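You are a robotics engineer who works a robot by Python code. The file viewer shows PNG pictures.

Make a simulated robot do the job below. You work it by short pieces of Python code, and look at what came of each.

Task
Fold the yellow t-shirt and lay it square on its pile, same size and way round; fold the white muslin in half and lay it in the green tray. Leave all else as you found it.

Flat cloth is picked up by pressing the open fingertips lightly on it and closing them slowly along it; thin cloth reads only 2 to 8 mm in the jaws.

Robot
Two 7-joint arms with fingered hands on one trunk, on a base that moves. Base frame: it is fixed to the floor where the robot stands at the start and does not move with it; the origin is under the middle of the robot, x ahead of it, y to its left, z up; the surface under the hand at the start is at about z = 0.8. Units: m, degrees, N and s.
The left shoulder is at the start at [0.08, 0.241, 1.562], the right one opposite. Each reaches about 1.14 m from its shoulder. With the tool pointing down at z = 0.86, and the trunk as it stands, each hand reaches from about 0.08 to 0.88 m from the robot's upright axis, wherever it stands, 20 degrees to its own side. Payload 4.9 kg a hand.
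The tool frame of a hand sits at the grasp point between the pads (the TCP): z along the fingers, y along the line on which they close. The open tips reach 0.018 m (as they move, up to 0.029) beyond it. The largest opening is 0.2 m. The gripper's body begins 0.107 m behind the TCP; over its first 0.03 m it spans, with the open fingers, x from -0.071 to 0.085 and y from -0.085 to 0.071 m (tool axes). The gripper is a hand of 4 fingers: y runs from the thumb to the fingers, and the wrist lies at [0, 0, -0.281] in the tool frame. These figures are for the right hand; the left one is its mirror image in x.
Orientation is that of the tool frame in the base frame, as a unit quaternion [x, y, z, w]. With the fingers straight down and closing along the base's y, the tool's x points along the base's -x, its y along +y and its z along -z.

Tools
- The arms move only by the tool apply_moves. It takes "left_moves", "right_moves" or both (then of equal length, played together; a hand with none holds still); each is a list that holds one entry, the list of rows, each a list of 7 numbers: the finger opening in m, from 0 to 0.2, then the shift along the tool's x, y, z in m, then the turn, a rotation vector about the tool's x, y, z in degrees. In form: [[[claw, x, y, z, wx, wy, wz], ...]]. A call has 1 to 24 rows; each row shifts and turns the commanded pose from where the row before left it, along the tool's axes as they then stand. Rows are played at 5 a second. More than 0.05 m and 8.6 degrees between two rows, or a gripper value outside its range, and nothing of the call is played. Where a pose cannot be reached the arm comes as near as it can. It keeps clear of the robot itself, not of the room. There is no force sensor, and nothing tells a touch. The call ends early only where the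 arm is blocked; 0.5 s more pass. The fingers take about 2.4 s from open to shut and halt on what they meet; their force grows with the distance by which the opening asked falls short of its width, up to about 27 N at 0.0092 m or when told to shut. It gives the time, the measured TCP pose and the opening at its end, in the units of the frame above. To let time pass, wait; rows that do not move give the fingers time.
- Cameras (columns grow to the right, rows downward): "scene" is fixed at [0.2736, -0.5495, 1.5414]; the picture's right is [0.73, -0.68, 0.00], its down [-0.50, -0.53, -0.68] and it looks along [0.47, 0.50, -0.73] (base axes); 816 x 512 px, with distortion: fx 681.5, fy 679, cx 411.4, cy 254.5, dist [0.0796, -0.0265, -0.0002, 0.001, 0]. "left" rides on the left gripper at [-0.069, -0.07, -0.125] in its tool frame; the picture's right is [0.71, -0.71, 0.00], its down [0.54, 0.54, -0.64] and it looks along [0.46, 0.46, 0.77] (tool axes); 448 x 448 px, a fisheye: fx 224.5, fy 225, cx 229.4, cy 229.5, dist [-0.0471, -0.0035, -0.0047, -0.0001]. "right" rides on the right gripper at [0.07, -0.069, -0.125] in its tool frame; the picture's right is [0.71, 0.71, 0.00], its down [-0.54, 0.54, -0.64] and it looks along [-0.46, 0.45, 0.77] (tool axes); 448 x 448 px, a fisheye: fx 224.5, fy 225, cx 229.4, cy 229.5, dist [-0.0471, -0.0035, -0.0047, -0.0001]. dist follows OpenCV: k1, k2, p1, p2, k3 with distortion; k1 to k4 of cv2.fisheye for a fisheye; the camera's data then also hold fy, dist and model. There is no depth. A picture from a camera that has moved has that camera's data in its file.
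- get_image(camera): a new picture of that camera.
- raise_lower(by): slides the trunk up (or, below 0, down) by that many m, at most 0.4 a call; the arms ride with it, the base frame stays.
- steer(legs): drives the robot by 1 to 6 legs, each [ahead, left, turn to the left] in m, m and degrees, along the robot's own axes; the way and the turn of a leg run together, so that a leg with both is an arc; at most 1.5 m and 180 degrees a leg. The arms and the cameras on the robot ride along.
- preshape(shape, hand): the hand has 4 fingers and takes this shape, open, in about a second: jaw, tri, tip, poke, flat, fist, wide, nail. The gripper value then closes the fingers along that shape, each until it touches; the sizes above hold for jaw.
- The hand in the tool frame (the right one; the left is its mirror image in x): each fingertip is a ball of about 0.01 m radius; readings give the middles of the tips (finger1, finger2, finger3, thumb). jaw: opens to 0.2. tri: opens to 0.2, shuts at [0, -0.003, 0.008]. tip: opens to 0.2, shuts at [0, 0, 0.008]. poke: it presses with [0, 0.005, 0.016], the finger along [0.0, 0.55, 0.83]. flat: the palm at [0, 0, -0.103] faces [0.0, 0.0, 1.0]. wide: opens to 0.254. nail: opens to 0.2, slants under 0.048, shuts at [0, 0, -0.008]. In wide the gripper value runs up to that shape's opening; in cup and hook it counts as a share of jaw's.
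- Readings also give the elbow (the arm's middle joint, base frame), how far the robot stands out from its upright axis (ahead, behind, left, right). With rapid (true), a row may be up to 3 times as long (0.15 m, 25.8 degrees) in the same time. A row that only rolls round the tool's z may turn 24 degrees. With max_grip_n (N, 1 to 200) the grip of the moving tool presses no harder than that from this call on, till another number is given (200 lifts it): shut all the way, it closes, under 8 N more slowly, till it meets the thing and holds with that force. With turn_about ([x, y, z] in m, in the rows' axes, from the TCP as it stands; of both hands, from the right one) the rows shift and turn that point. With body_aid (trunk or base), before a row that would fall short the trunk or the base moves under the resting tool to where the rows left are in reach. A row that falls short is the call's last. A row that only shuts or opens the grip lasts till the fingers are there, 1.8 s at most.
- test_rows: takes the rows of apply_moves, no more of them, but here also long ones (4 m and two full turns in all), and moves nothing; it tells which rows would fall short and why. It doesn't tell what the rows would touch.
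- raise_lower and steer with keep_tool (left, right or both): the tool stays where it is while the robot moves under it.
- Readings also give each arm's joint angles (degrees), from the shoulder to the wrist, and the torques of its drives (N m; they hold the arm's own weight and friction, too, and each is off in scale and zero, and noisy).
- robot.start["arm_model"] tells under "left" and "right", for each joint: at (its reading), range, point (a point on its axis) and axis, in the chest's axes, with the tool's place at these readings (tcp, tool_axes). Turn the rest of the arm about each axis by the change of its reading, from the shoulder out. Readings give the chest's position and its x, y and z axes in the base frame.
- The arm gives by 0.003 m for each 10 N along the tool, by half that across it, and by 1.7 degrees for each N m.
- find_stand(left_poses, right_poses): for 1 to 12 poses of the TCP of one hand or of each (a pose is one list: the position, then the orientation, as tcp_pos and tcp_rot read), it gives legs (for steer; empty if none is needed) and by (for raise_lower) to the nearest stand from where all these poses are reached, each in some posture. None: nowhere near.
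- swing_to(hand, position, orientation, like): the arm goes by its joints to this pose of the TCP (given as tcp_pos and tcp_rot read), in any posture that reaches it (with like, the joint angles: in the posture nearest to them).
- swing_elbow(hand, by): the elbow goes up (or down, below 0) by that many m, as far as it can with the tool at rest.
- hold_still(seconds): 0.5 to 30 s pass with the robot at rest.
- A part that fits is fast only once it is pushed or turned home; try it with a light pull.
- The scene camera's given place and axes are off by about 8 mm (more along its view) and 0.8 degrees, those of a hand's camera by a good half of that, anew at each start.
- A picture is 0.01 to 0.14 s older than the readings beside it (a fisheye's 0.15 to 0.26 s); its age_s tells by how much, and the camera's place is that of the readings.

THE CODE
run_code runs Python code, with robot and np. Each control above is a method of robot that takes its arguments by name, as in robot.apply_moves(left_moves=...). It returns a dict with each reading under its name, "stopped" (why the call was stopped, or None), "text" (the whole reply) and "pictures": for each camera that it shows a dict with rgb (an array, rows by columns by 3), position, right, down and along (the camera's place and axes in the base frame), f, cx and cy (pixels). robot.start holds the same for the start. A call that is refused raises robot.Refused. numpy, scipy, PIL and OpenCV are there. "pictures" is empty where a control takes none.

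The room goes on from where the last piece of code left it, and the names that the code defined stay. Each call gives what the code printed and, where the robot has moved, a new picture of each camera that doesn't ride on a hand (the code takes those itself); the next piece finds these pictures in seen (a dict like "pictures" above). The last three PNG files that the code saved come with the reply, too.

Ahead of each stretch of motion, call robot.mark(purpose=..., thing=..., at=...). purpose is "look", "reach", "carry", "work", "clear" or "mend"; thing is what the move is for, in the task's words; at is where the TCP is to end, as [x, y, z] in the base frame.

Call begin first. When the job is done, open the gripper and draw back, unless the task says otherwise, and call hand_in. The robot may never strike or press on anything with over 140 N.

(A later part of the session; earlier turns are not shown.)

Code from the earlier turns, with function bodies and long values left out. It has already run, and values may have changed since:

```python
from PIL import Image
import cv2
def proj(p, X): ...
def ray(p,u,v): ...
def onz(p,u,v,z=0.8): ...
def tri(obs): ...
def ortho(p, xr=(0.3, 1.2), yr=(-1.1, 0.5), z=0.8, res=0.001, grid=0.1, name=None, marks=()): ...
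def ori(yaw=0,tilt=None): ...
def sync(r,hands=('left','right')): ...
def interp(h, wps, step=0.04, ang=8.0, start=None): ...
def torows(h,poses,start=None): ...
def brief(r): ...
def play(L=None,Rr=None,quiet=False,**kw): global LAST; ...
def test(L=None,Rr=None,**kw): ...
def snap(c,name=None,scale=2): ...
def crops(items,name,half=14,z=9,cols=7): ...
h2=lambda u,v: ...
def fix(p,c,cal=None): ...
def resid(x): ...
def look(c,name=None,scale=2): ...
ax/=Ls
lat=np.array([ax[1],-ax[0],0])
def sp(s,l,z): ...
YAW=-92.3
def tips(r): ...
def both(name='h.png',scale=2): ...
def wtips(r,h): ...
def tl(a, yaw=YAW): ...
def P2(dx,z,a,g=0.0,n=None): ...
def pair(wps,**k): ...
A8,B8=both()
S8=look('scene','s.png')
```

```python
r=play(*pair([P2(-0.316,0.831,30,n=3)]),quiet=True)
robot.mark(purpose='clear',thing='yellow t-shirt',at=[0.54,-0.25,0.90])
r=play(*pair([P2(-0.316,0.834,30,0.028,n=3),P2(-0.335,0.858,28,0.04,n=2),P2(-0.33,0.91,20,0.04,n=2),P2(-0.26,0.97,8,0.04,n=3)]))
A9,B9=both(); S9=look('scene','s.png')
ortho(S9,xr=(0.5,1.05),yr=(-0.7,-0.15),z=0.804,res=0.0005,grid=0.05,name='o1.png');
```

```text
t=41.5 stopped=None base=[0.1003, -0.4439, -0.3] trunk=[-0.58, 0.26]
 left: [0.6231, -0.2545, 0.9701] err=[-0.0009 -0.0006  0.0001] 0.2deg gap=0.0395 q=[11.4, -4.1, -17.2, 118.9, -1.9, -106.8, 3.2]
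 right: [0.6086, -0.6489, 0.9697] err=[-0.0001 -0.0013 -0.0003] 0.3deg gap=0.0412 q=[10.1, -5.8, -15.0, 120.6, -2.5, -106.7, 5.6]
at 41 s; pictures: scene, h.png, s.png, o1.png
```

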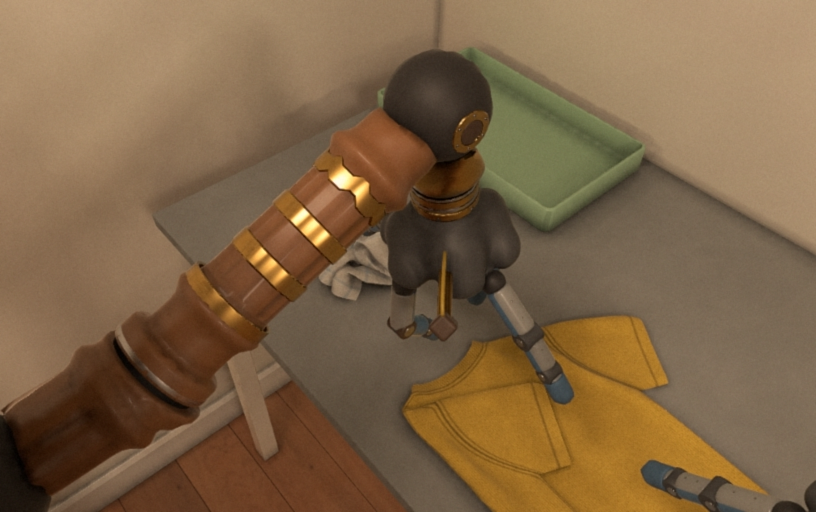

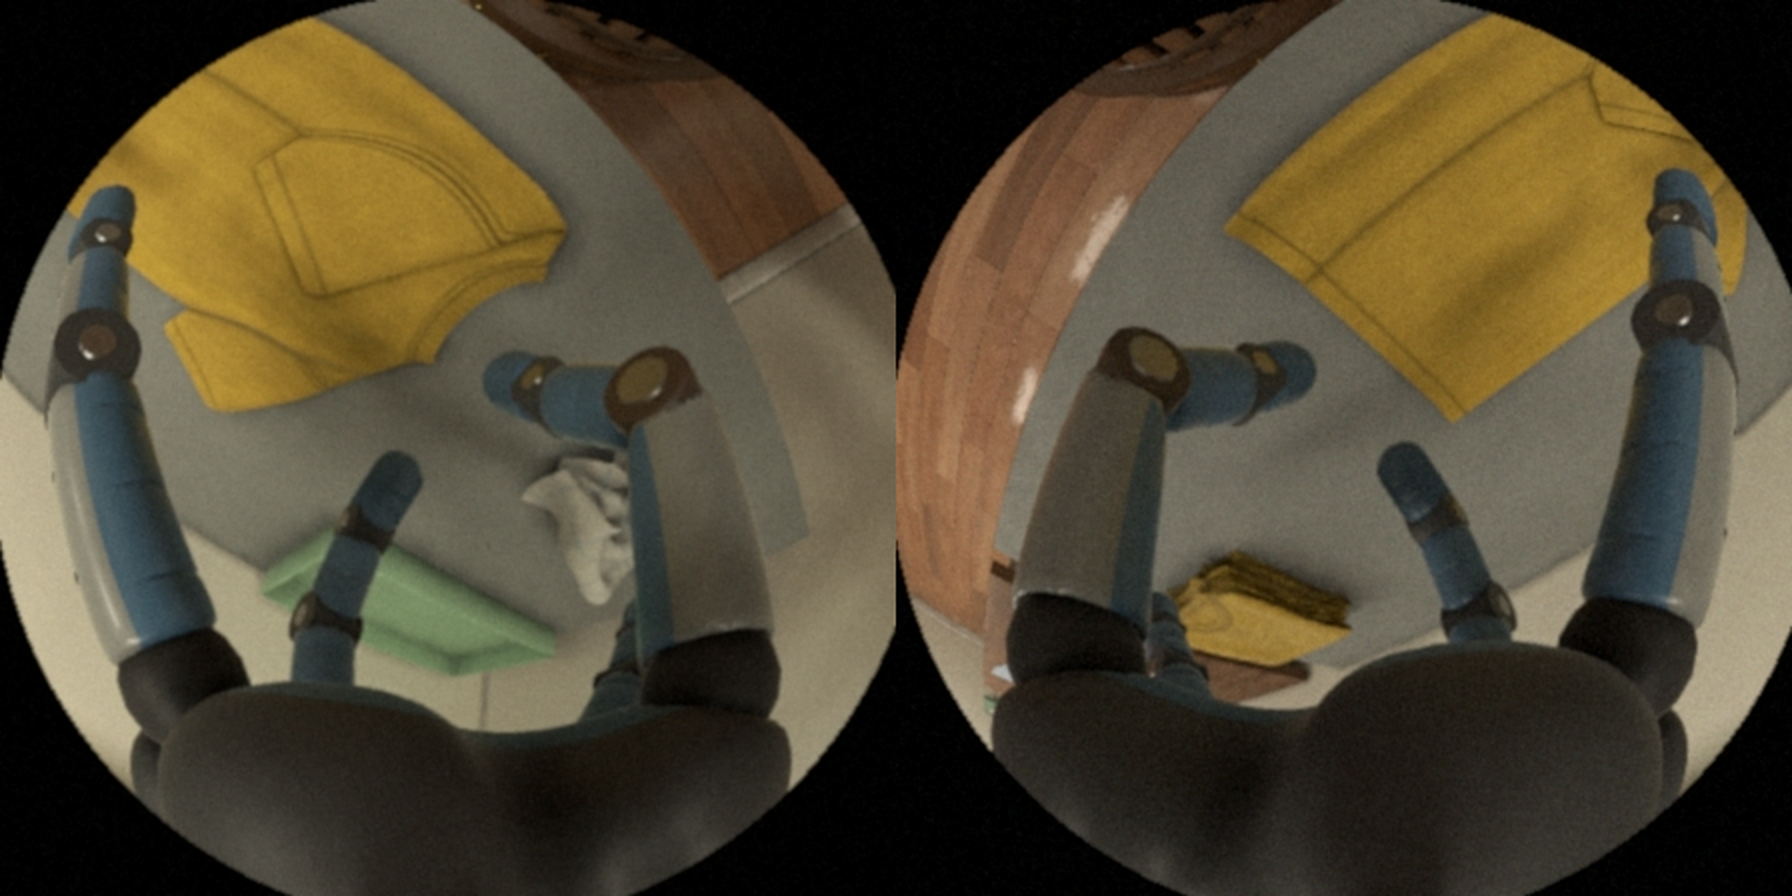

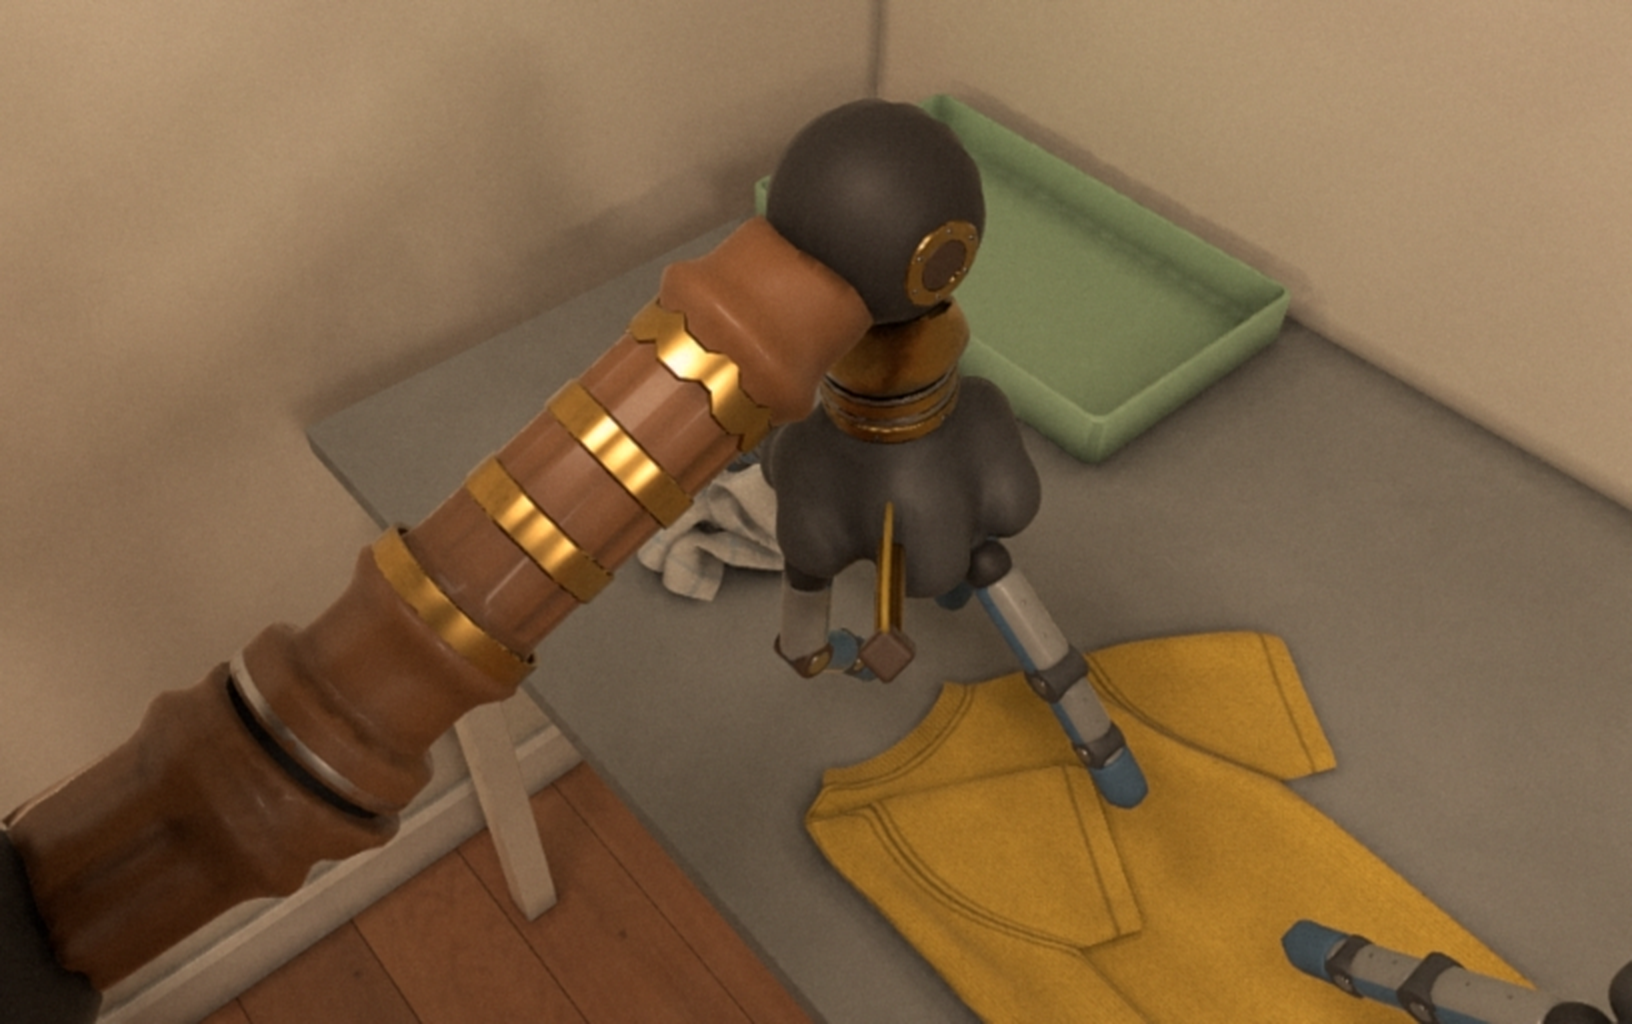

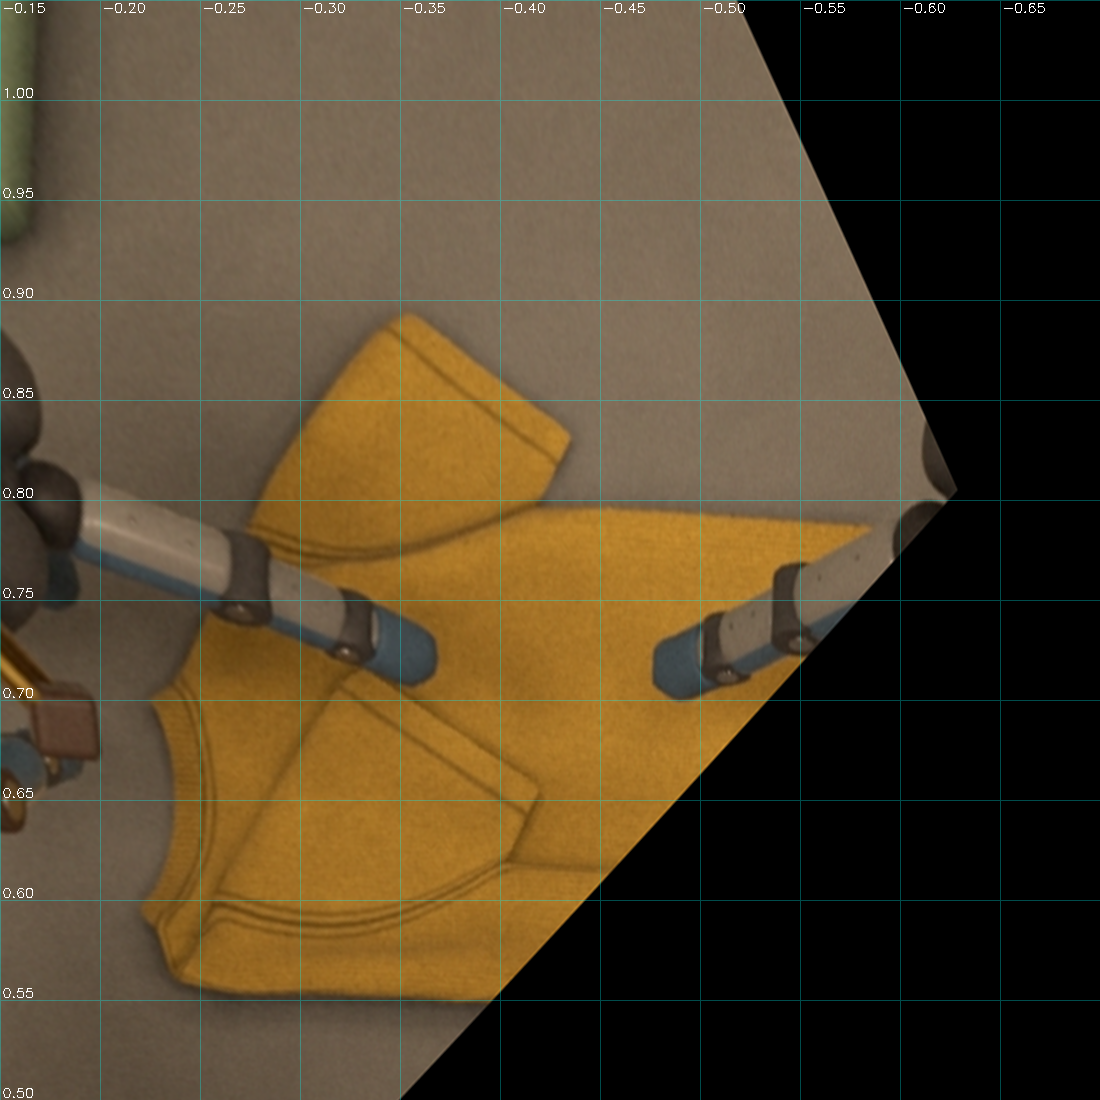

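```python
def ortho2(ps,name,**k):
    ims=[]
    for p in ps:
        ortho(p,name='tmp.png',**k); ims.append(np.array(Image.open('tmp.png')))
    import os; os.remove('tmp.png')
    Image.fromarray(np.vstack(ims) if ims[0].shape[1]>ims[0].shape[0]*1.2 else np.hstack(ims)).save(name)
ortho2([A9,B9],'o1.png',xr=(0.5,0.93),yr=(-0.73,-0.18),z=0.804,res=0.0006,grid=0.05)
```

```text
at 41 s; pictures: o1.png
```

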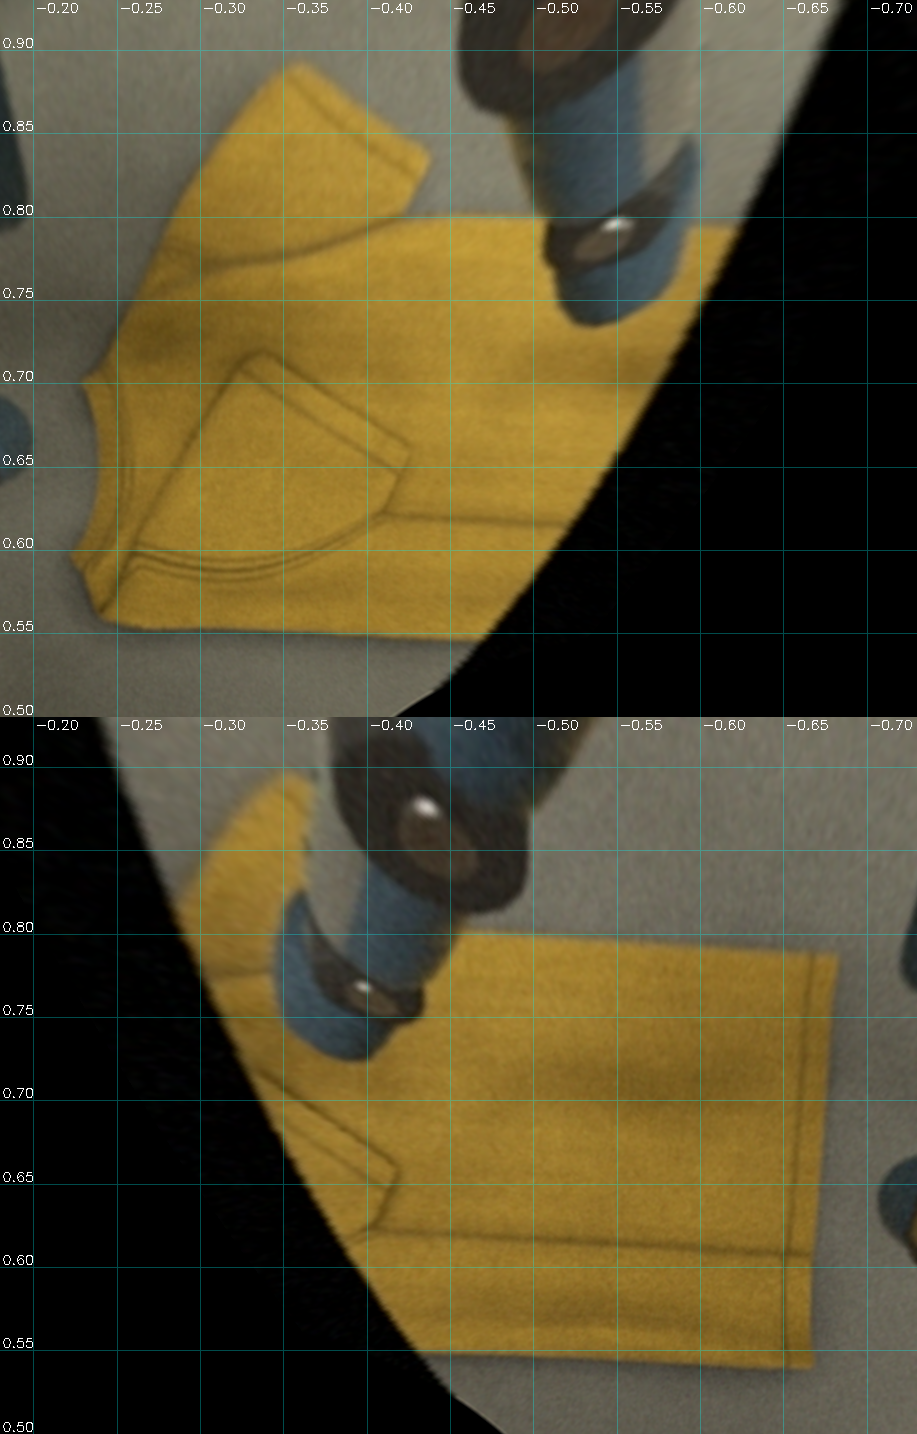

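```python
O=np.array([0.539,-0.667,0])
def W(l,s,z): return O+lat*l+ax*s+[0,0,z]
dR=np.array([np.cos(np.radians(40)),-np.sin(np.radians(40))])
cR=np.array([0.2425,0.001])-dR*0.026; cL=np.array([0.307,0.325])
print(W(*cL,0.8),W(*cR,0.8))
robot.mark(purpose='reach',thing='yellow t-shirt',at=[float(v) for v in W(*cL,0.818)])
pl=interp('left',[(W(cL[0]-0.02,cL[1],0.885),tl(0),0.032,6),(W(*cL,0.85),None,None,2),(W(*cL,0.83),None,None,1)])
pr=interp('right',[(W(cR[0]-0.01,cR[1],0.885),tl(0,YAW-40),0.032,6),(W(*cR,0.85),None,None,2),(W(*cR,0.83),None,None,1)])
test(pl,pr)
r=play(pl,pr); tips(r)
A,B=both()
ortho2([A,B],'o1.png',xr=(0.68,0.93),yr=(-0.73,-0.25),z=0.804,res=0.0005,grid=0.05,marks=list(wtips(r,'left'))+list(wtips(r,'right')))
```

```text
[ 0.85873081 -0.35451606  0.8       ] [ 0.76211254 -0.65818824  0.8       ]
every row is in reach
left fingertips at the last pose, as now bent (base frame): [[0.852, -0.501, 0.844], [0.888, -0.356, 0.823], [0.864, -0.209, 0.844], [0.828, -0.354, 0.823]]
right fingertips at the last pose, as now bent (base frame): [[0.858, -0.553, 0.84], [0.784, -0.68, 0.821], [0.663, -0.767, 0.842], [0.74, -0.64, 0.821]]
t=43.9 stopped=None base=[0.1002, -0.4439, -0.3] trunk=[-0.58, 0.26]
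 left: [0.8576, -0.3552, 0.8305] err=[-0.0011 -0.0007  0.0005] 0.3deg gap=0.0315 q=[-3.9, 35.5, -18.9, 46.7, 10.7, -80.6, 16.0]
 right: [0.7611, -0.6594, 0.8291] err=[-0.001  -0.0012 -0.0009] 0.1deg gap=0.0315 q=[6.4, 17.0, -12.7, 74.6, 3.7, -91.1, 47.8]
left tips [[-0.1452, 0.0003, -0.0119], [0.0005, 0.0252, 0.0085], [0.1383, 0.0002, -0.0072], [0.0009, -0.0257, 0.0082]] tau [0.56, 22.42, 2.82, 9.21, -0.07, -0.06, -0.32]
right tips [[0.1463, -0.0003, -0.0131], [-0.0005, 0.0252, 0.0086], [-0.1446, 0.0001, -0.0129], [0.0001, -0.0263, 0.0089]] tau [-0.46, 24.14, 0.44, 12.19, 0.13, -0.06, -0.06]
at 44 s; pictures: scene, h.png, o1.png
```

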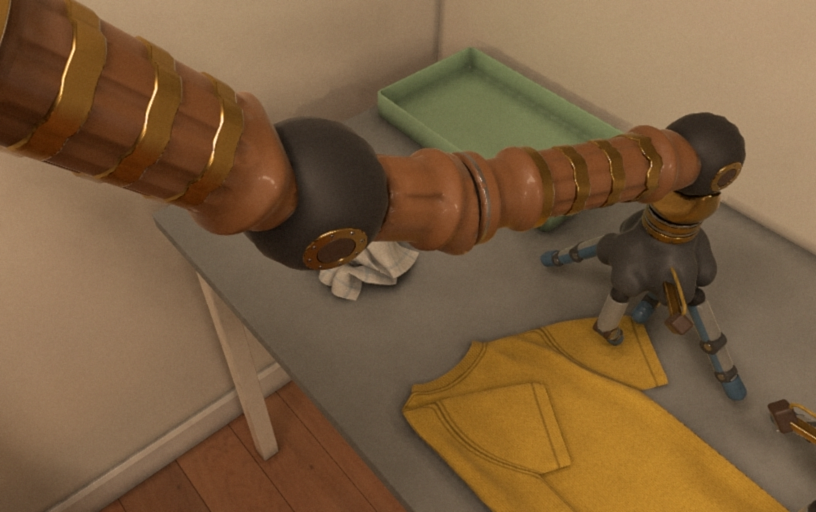

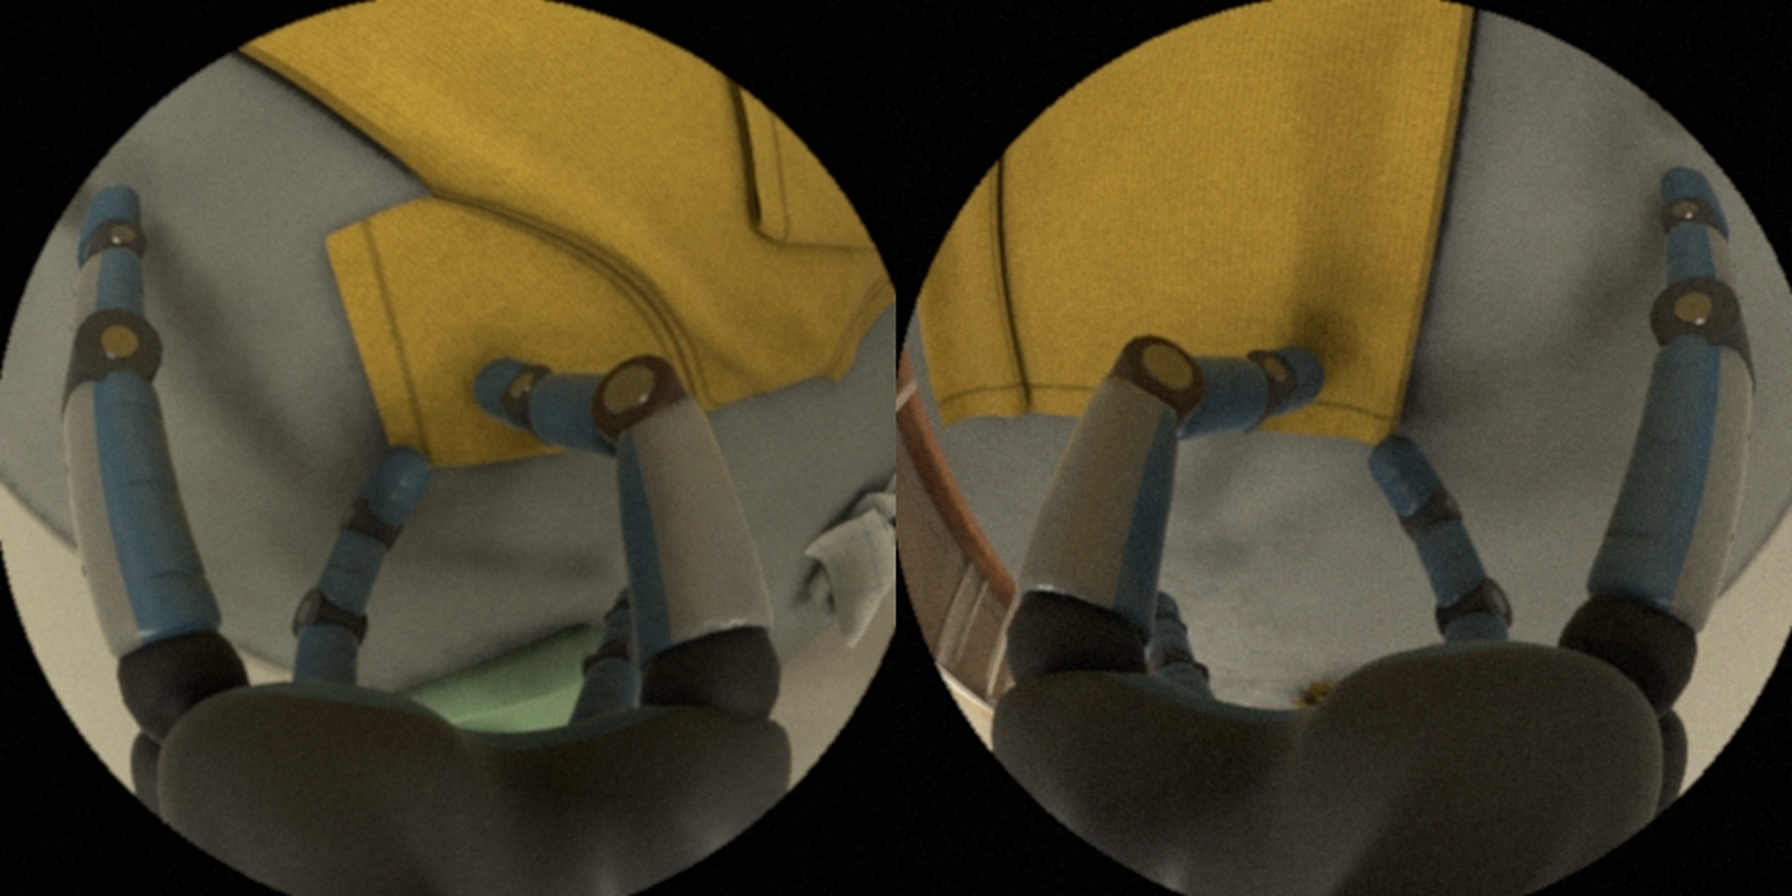

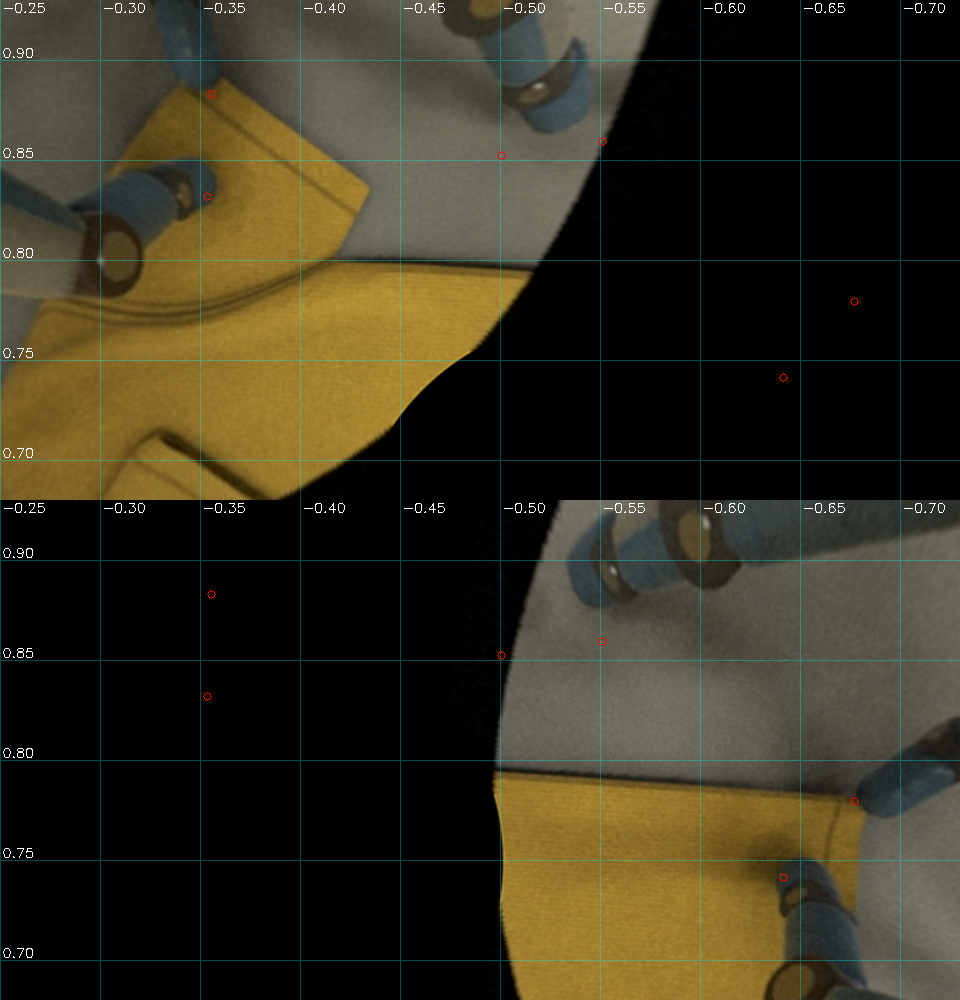

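```python
print(tri([(B9,*h2(561,421)),(B,*h2(500,444))]))
print(tri([(A9,*h2(164,326)),(A,*h2(325,238)),(S9,*h2(1337,766))]))
cR=cR+[-0.004,0.003]
eL=cL-np.array([0.016,0]); eR=cR-dR*0.016
pl=interp('left',[(W(*cL,0.8175),None,None,2),(None,None,None,1),(W(*eL,0.8172),None,0.0,8),(None,None,0.0,1)])
pr=interp('right',[(W(*cR,0.8178),None,None,2),(None,None,None,1),(W(*eR,0.8175),None,0.0,8),(None,None,0.0,1)])
r=play(pl,pr); tips(r)
A,B=both()
```

```text
(array([ 0.78095839, -0.67510719,  0.81311382]), array([0.0001, 0.0001]))
(array([ 0.83494178, -0.43575171,  0.8035326 ]), array([0.0016, 0.0018, 0.0019]))
t=47.5 stopped=None base=[0.1001, -0.4439, -0.3] trunk=[-0.58, 0.26]
 left: [0.8424, -0.3548, 0.8188] err=[-0.0003 -0.0009  0.0016] 0.3deg gap=0.0185 q=[-3.6, 33.0, -19.0, 49.3, 10.1, -80.7, 16.3]
 right: [0.746, -0.6461, 0.8173] err=[-0.0004 -0.0018 -0.0002] 0.2deg gap=0.0187 q=[5.5, 15.1, -13.0, 75.5, 3.4, -90.3, 49.1]
left tips [[-0.1156, 0.0003, 0.0074], [0.0001, 0.0074, 0.0009], [0.1153, 0.0003, 0.0059], [0.0006, -0.0111, 0.0046]] tau [0.15, 21.11, 2.65, 9.49, -0.07, -0.12, -0.24]
right tips [[0.1153, -0.0003, 0.0061], [-0.0003, 0.008, 0.0012], [-0.1148, 0.0, 0.0049], [-0.0002, -0.0114, 0.0036]] tau [-1.23, 20.71, -0.2, 11.12, 0.18, -0.21, -0.04]
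at 48 s; pictures: scene, h.png
```

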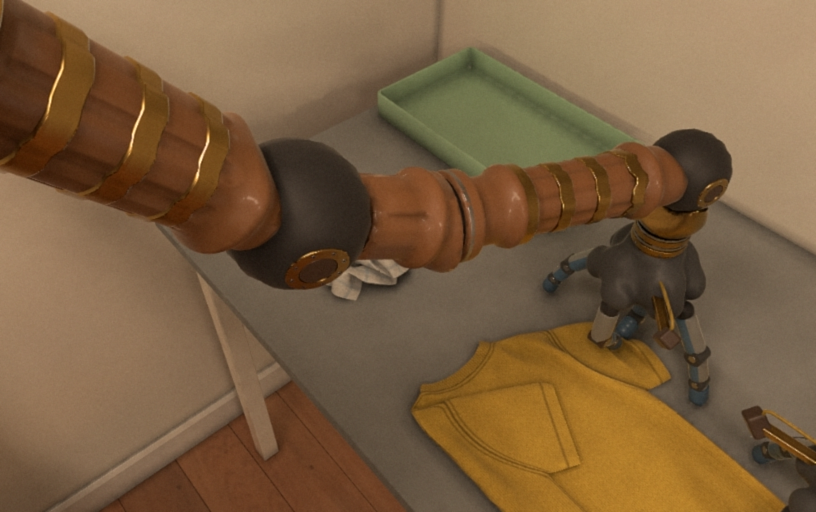

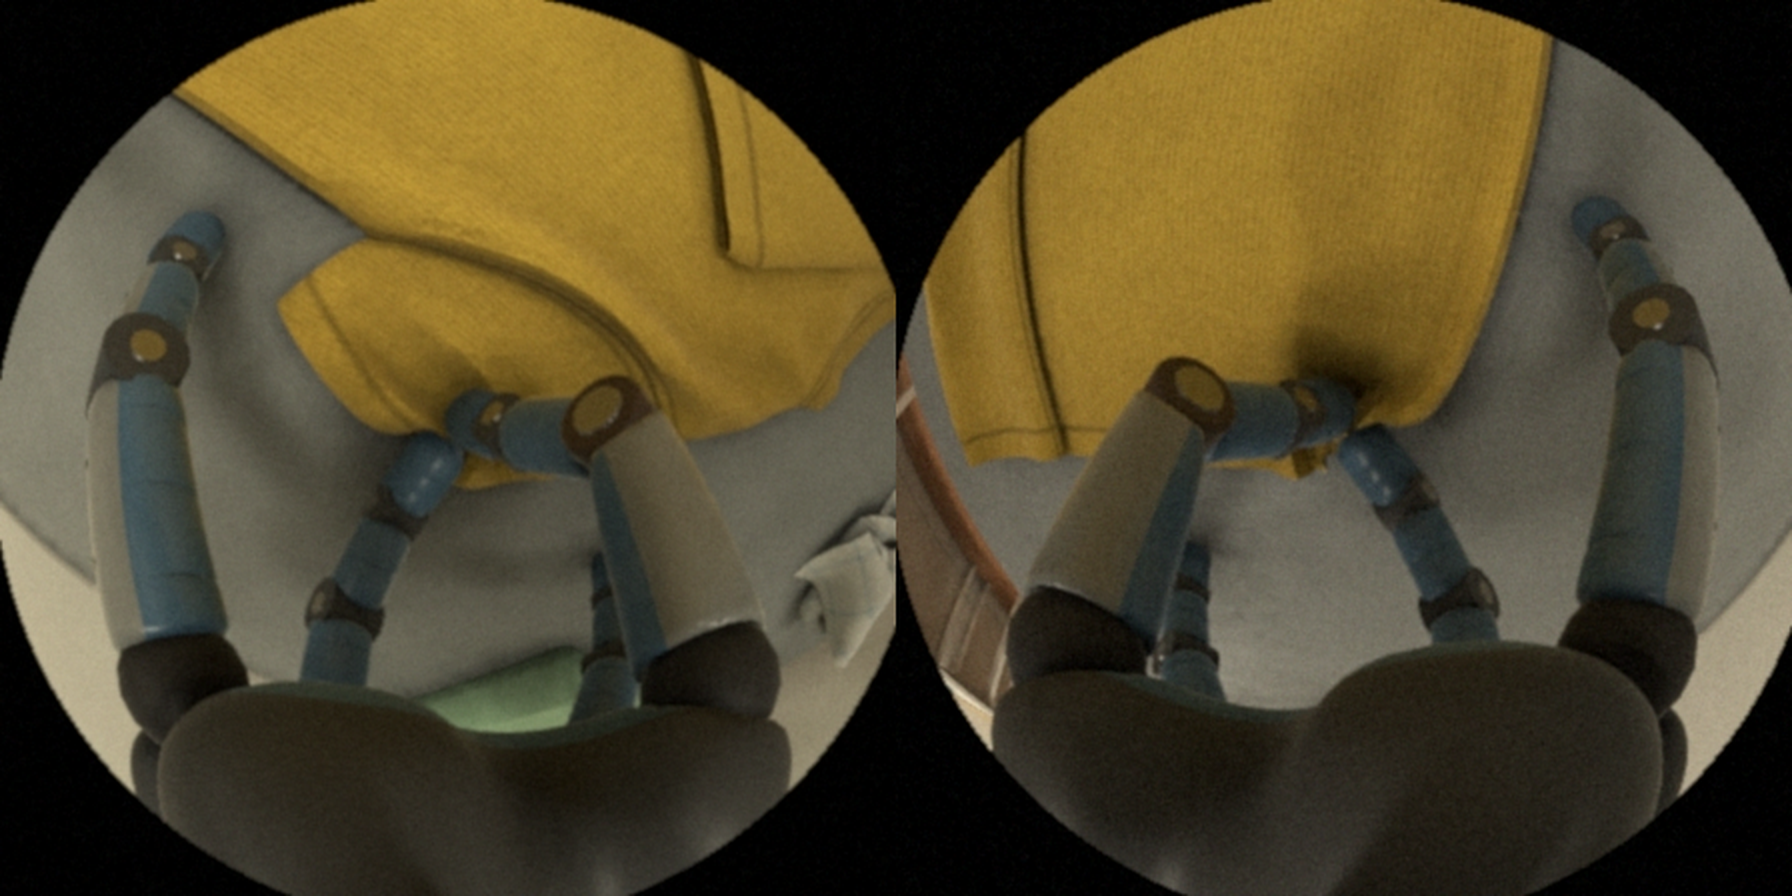

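```python
Sx=look('scene')
def ls(X): 
    d=np.asarray(X)-O; return np.round([d@lat,d@ax],4)
def yellow(im):
    h=cv2.cvtColor(im,cv2.COLOR_RGB2HSV); return (h[...,1]>165)&(h[...,0]>15)&(h[...,0]<28)
def edges(p,ys,z=0.804,xr=(0.5,0.95)):
    out=[]
    for y in ys:
        m=yellow(ortho(p,xr=xr,yr=(y-0.003,y+0.003),z=z,res=0.0005,grid=0)).mean(1)>0.5
        i=np.nonzero(m)[0]
        out.append((y,round(xr[1]-i.max()*0.0005,4),round(xr[1]-i.min()*0.0005,4)) if len(i) else (y,None,None))
    return out
print(edges(S9,[-0.26,-0.3,-0.35,-0.39])); print(edges(Sx,[-0.26,-0.3,-0.35,-0.39]))
robot.mark(purpose='work',thing='yellow t-shirt',at=[float(v) for v in W(0.095,0.325,0.835)])
pl=interp('left',[(W(0.288,0.325,0.845),tl(0),0,2),(W(0.262,0.325,0.882),tl(4),0,2),(W(0.205,0.325,0.905),tl(12),0,3)])
pr=interp('right',[(W(eR[0],eR[1]-0.002,0.83),tl(0,YAW-34),0,2),(W(0.20,0.023,0.84),tl(4,YAW-26),0,2),(W(0.185,0.022,0.846),tl(12,YAW-16),0,3)])
print(eR)
r=play(pl,pr)
A,B=both()
```

```text
[(-0.26, np.float64(0.5555), np.float64(0.742)), (-0.3, np.float64(0.554), np.float64(0.833)), (-0.35, np.float64(0.5515), np.float64(0.89)), (-0.39, np.float64(0.55), np.float64(0.8655))]
[(-0.26, np.float64(0.565), np.float64(0.7505)), (-0.3, np.float64(0.5615), np.float64(0.821)), (-0.35, np.float64(0.56), np.float64(0.944)), (-0.39, np.float64(0.557), np.float64(0.9155))]
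[0.20632613 0.03099708]
t=50.1 stopped=None base=[0.1001, -0.4439, -0.2] trunk=[-0.58, 0.26]
 left: [0.7561, -0.3506, 0.9063] err=[-0.0007 -0.0002  0.0013] 0.2deg gap=0.0181 q=[2.0, 11.2, -20.5, 92.5, 0.3, -91.3, 16.9]
 right: [0.723, -0.6534, 0.8455] err=[-0.0017 -0.001  -0.0005] 0.3deg gap=0.0185 q=[8.6, 4.7, -16.1, 91.7, -3.9, -85.4, 25.6]
at 52 s; pictures: scene, h.png
```

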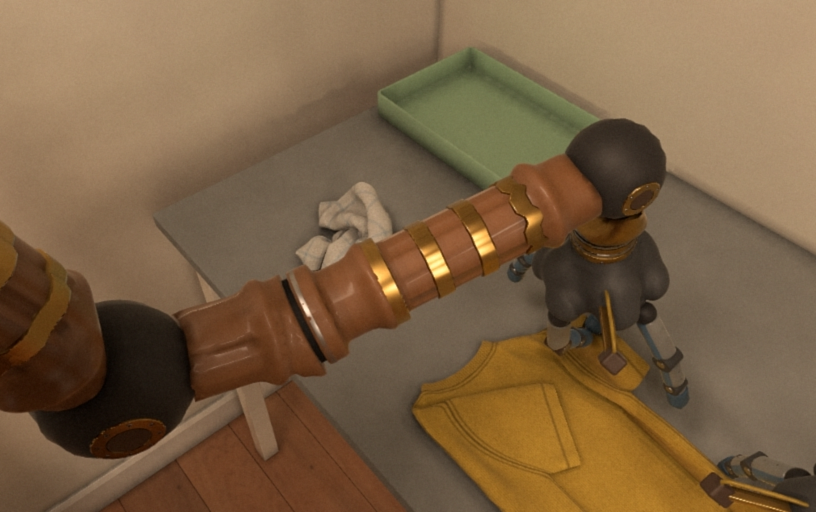

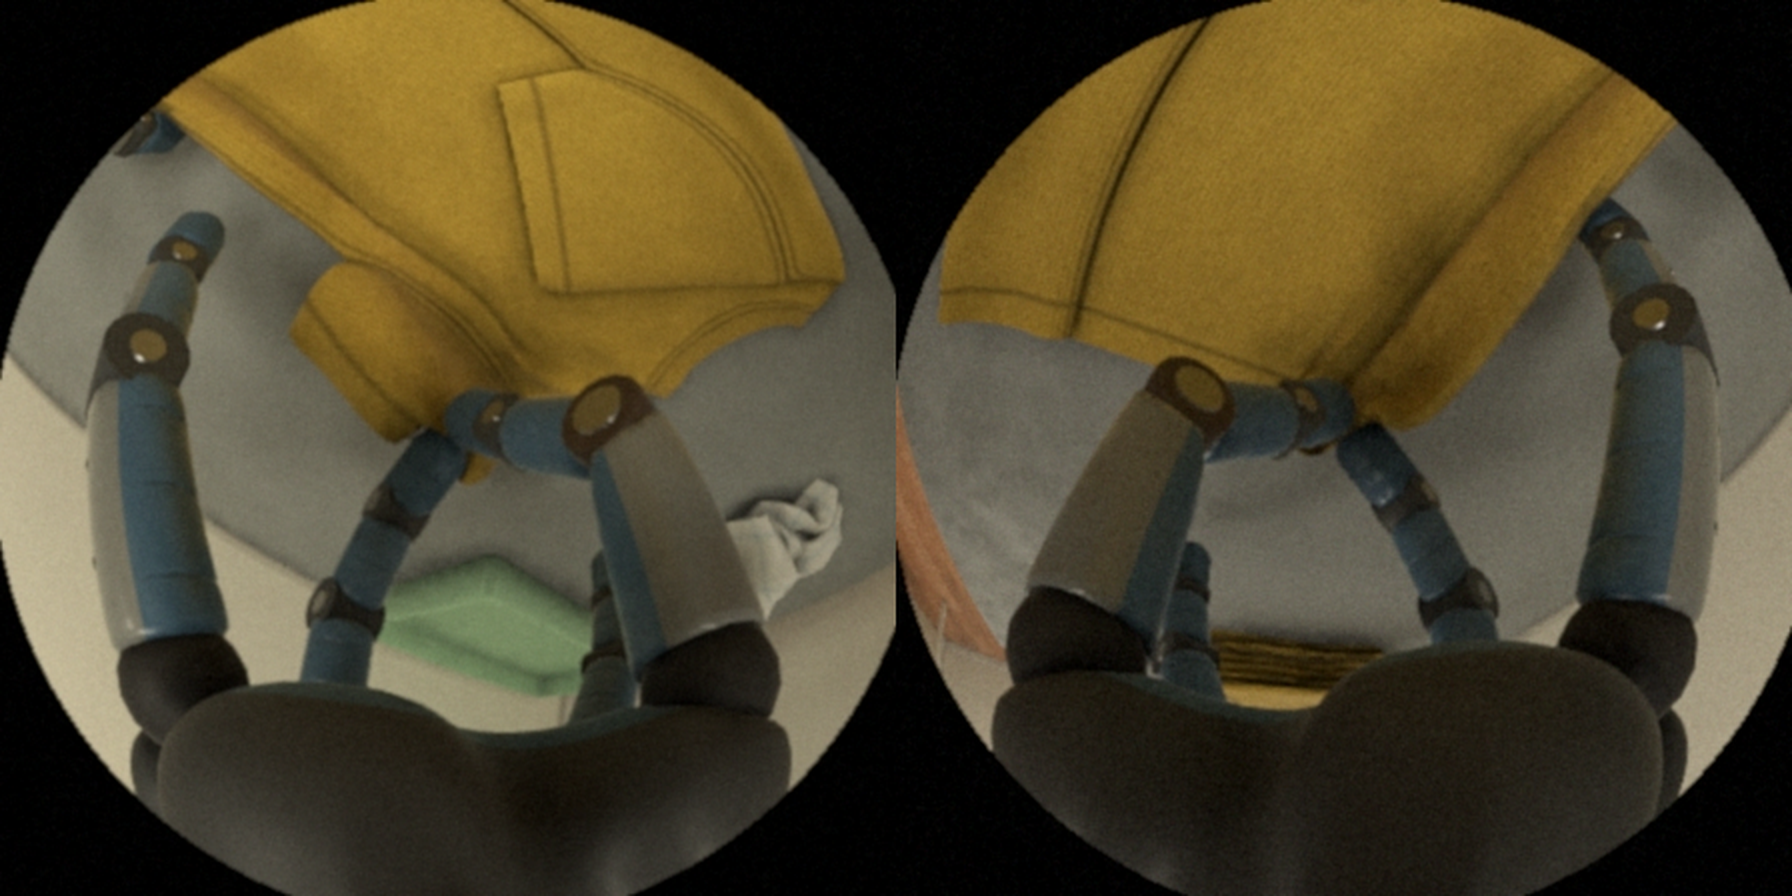

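```python
print(ls(onz(B,*h2(43,322),0.806)), ls(onz(B,*h2(178,336),0.808)))
pl=interp('left',[(W(0.15,0.325,0.892),tl(22),0,3),(W(0.108,0.325,0.858),tl(30),0,3),(W(0.094,0.325,0.838),tl(32),0,2)])
pr=interp('right',[(W(0.165,0.021,0.848),tl(22,YAW-6),0,3),(W(0.148,0.021,0.84),tl(30,YAW+3),0,3),(W(0.141,0.021,0.832),tl(32,YAW+5),0,2)])
r=play(pl,pr)
A,B=both(); Sx=look('scene','s.png')
ortho(Sx,xr=(0.5,0.9),yr=(-0.65,-0.18),z=0.808,res=0.0005,grid=0.05,name='o1.png');
```

```text
[-0.0054 -0.0104] [0.0747 0.0011]
t=57.8 stopped=None base=[0.1001, -0.4439, -0.3] trunk=[-0.58, 0.26]
 left: [0.6446, -0.3465, 0.8391] err=[-0.0013 -0.0005  0.0011] 0.2deg gap=0.0178 q=[5.1, -15.6, -20.9, 104.5, -13.5, -58.7, 15.6]
 right: [0.6802, -0.6534, 0.8311] err=[-0.0005 -0.0018 -0.0009] 0.2deg gap=0.0185 q=[9.8, -13.0, -11.1, 102.0, -1.3, -57.3, -2.3]
at 61 s; pictures: scene, h.png, s.png, o1.png
```

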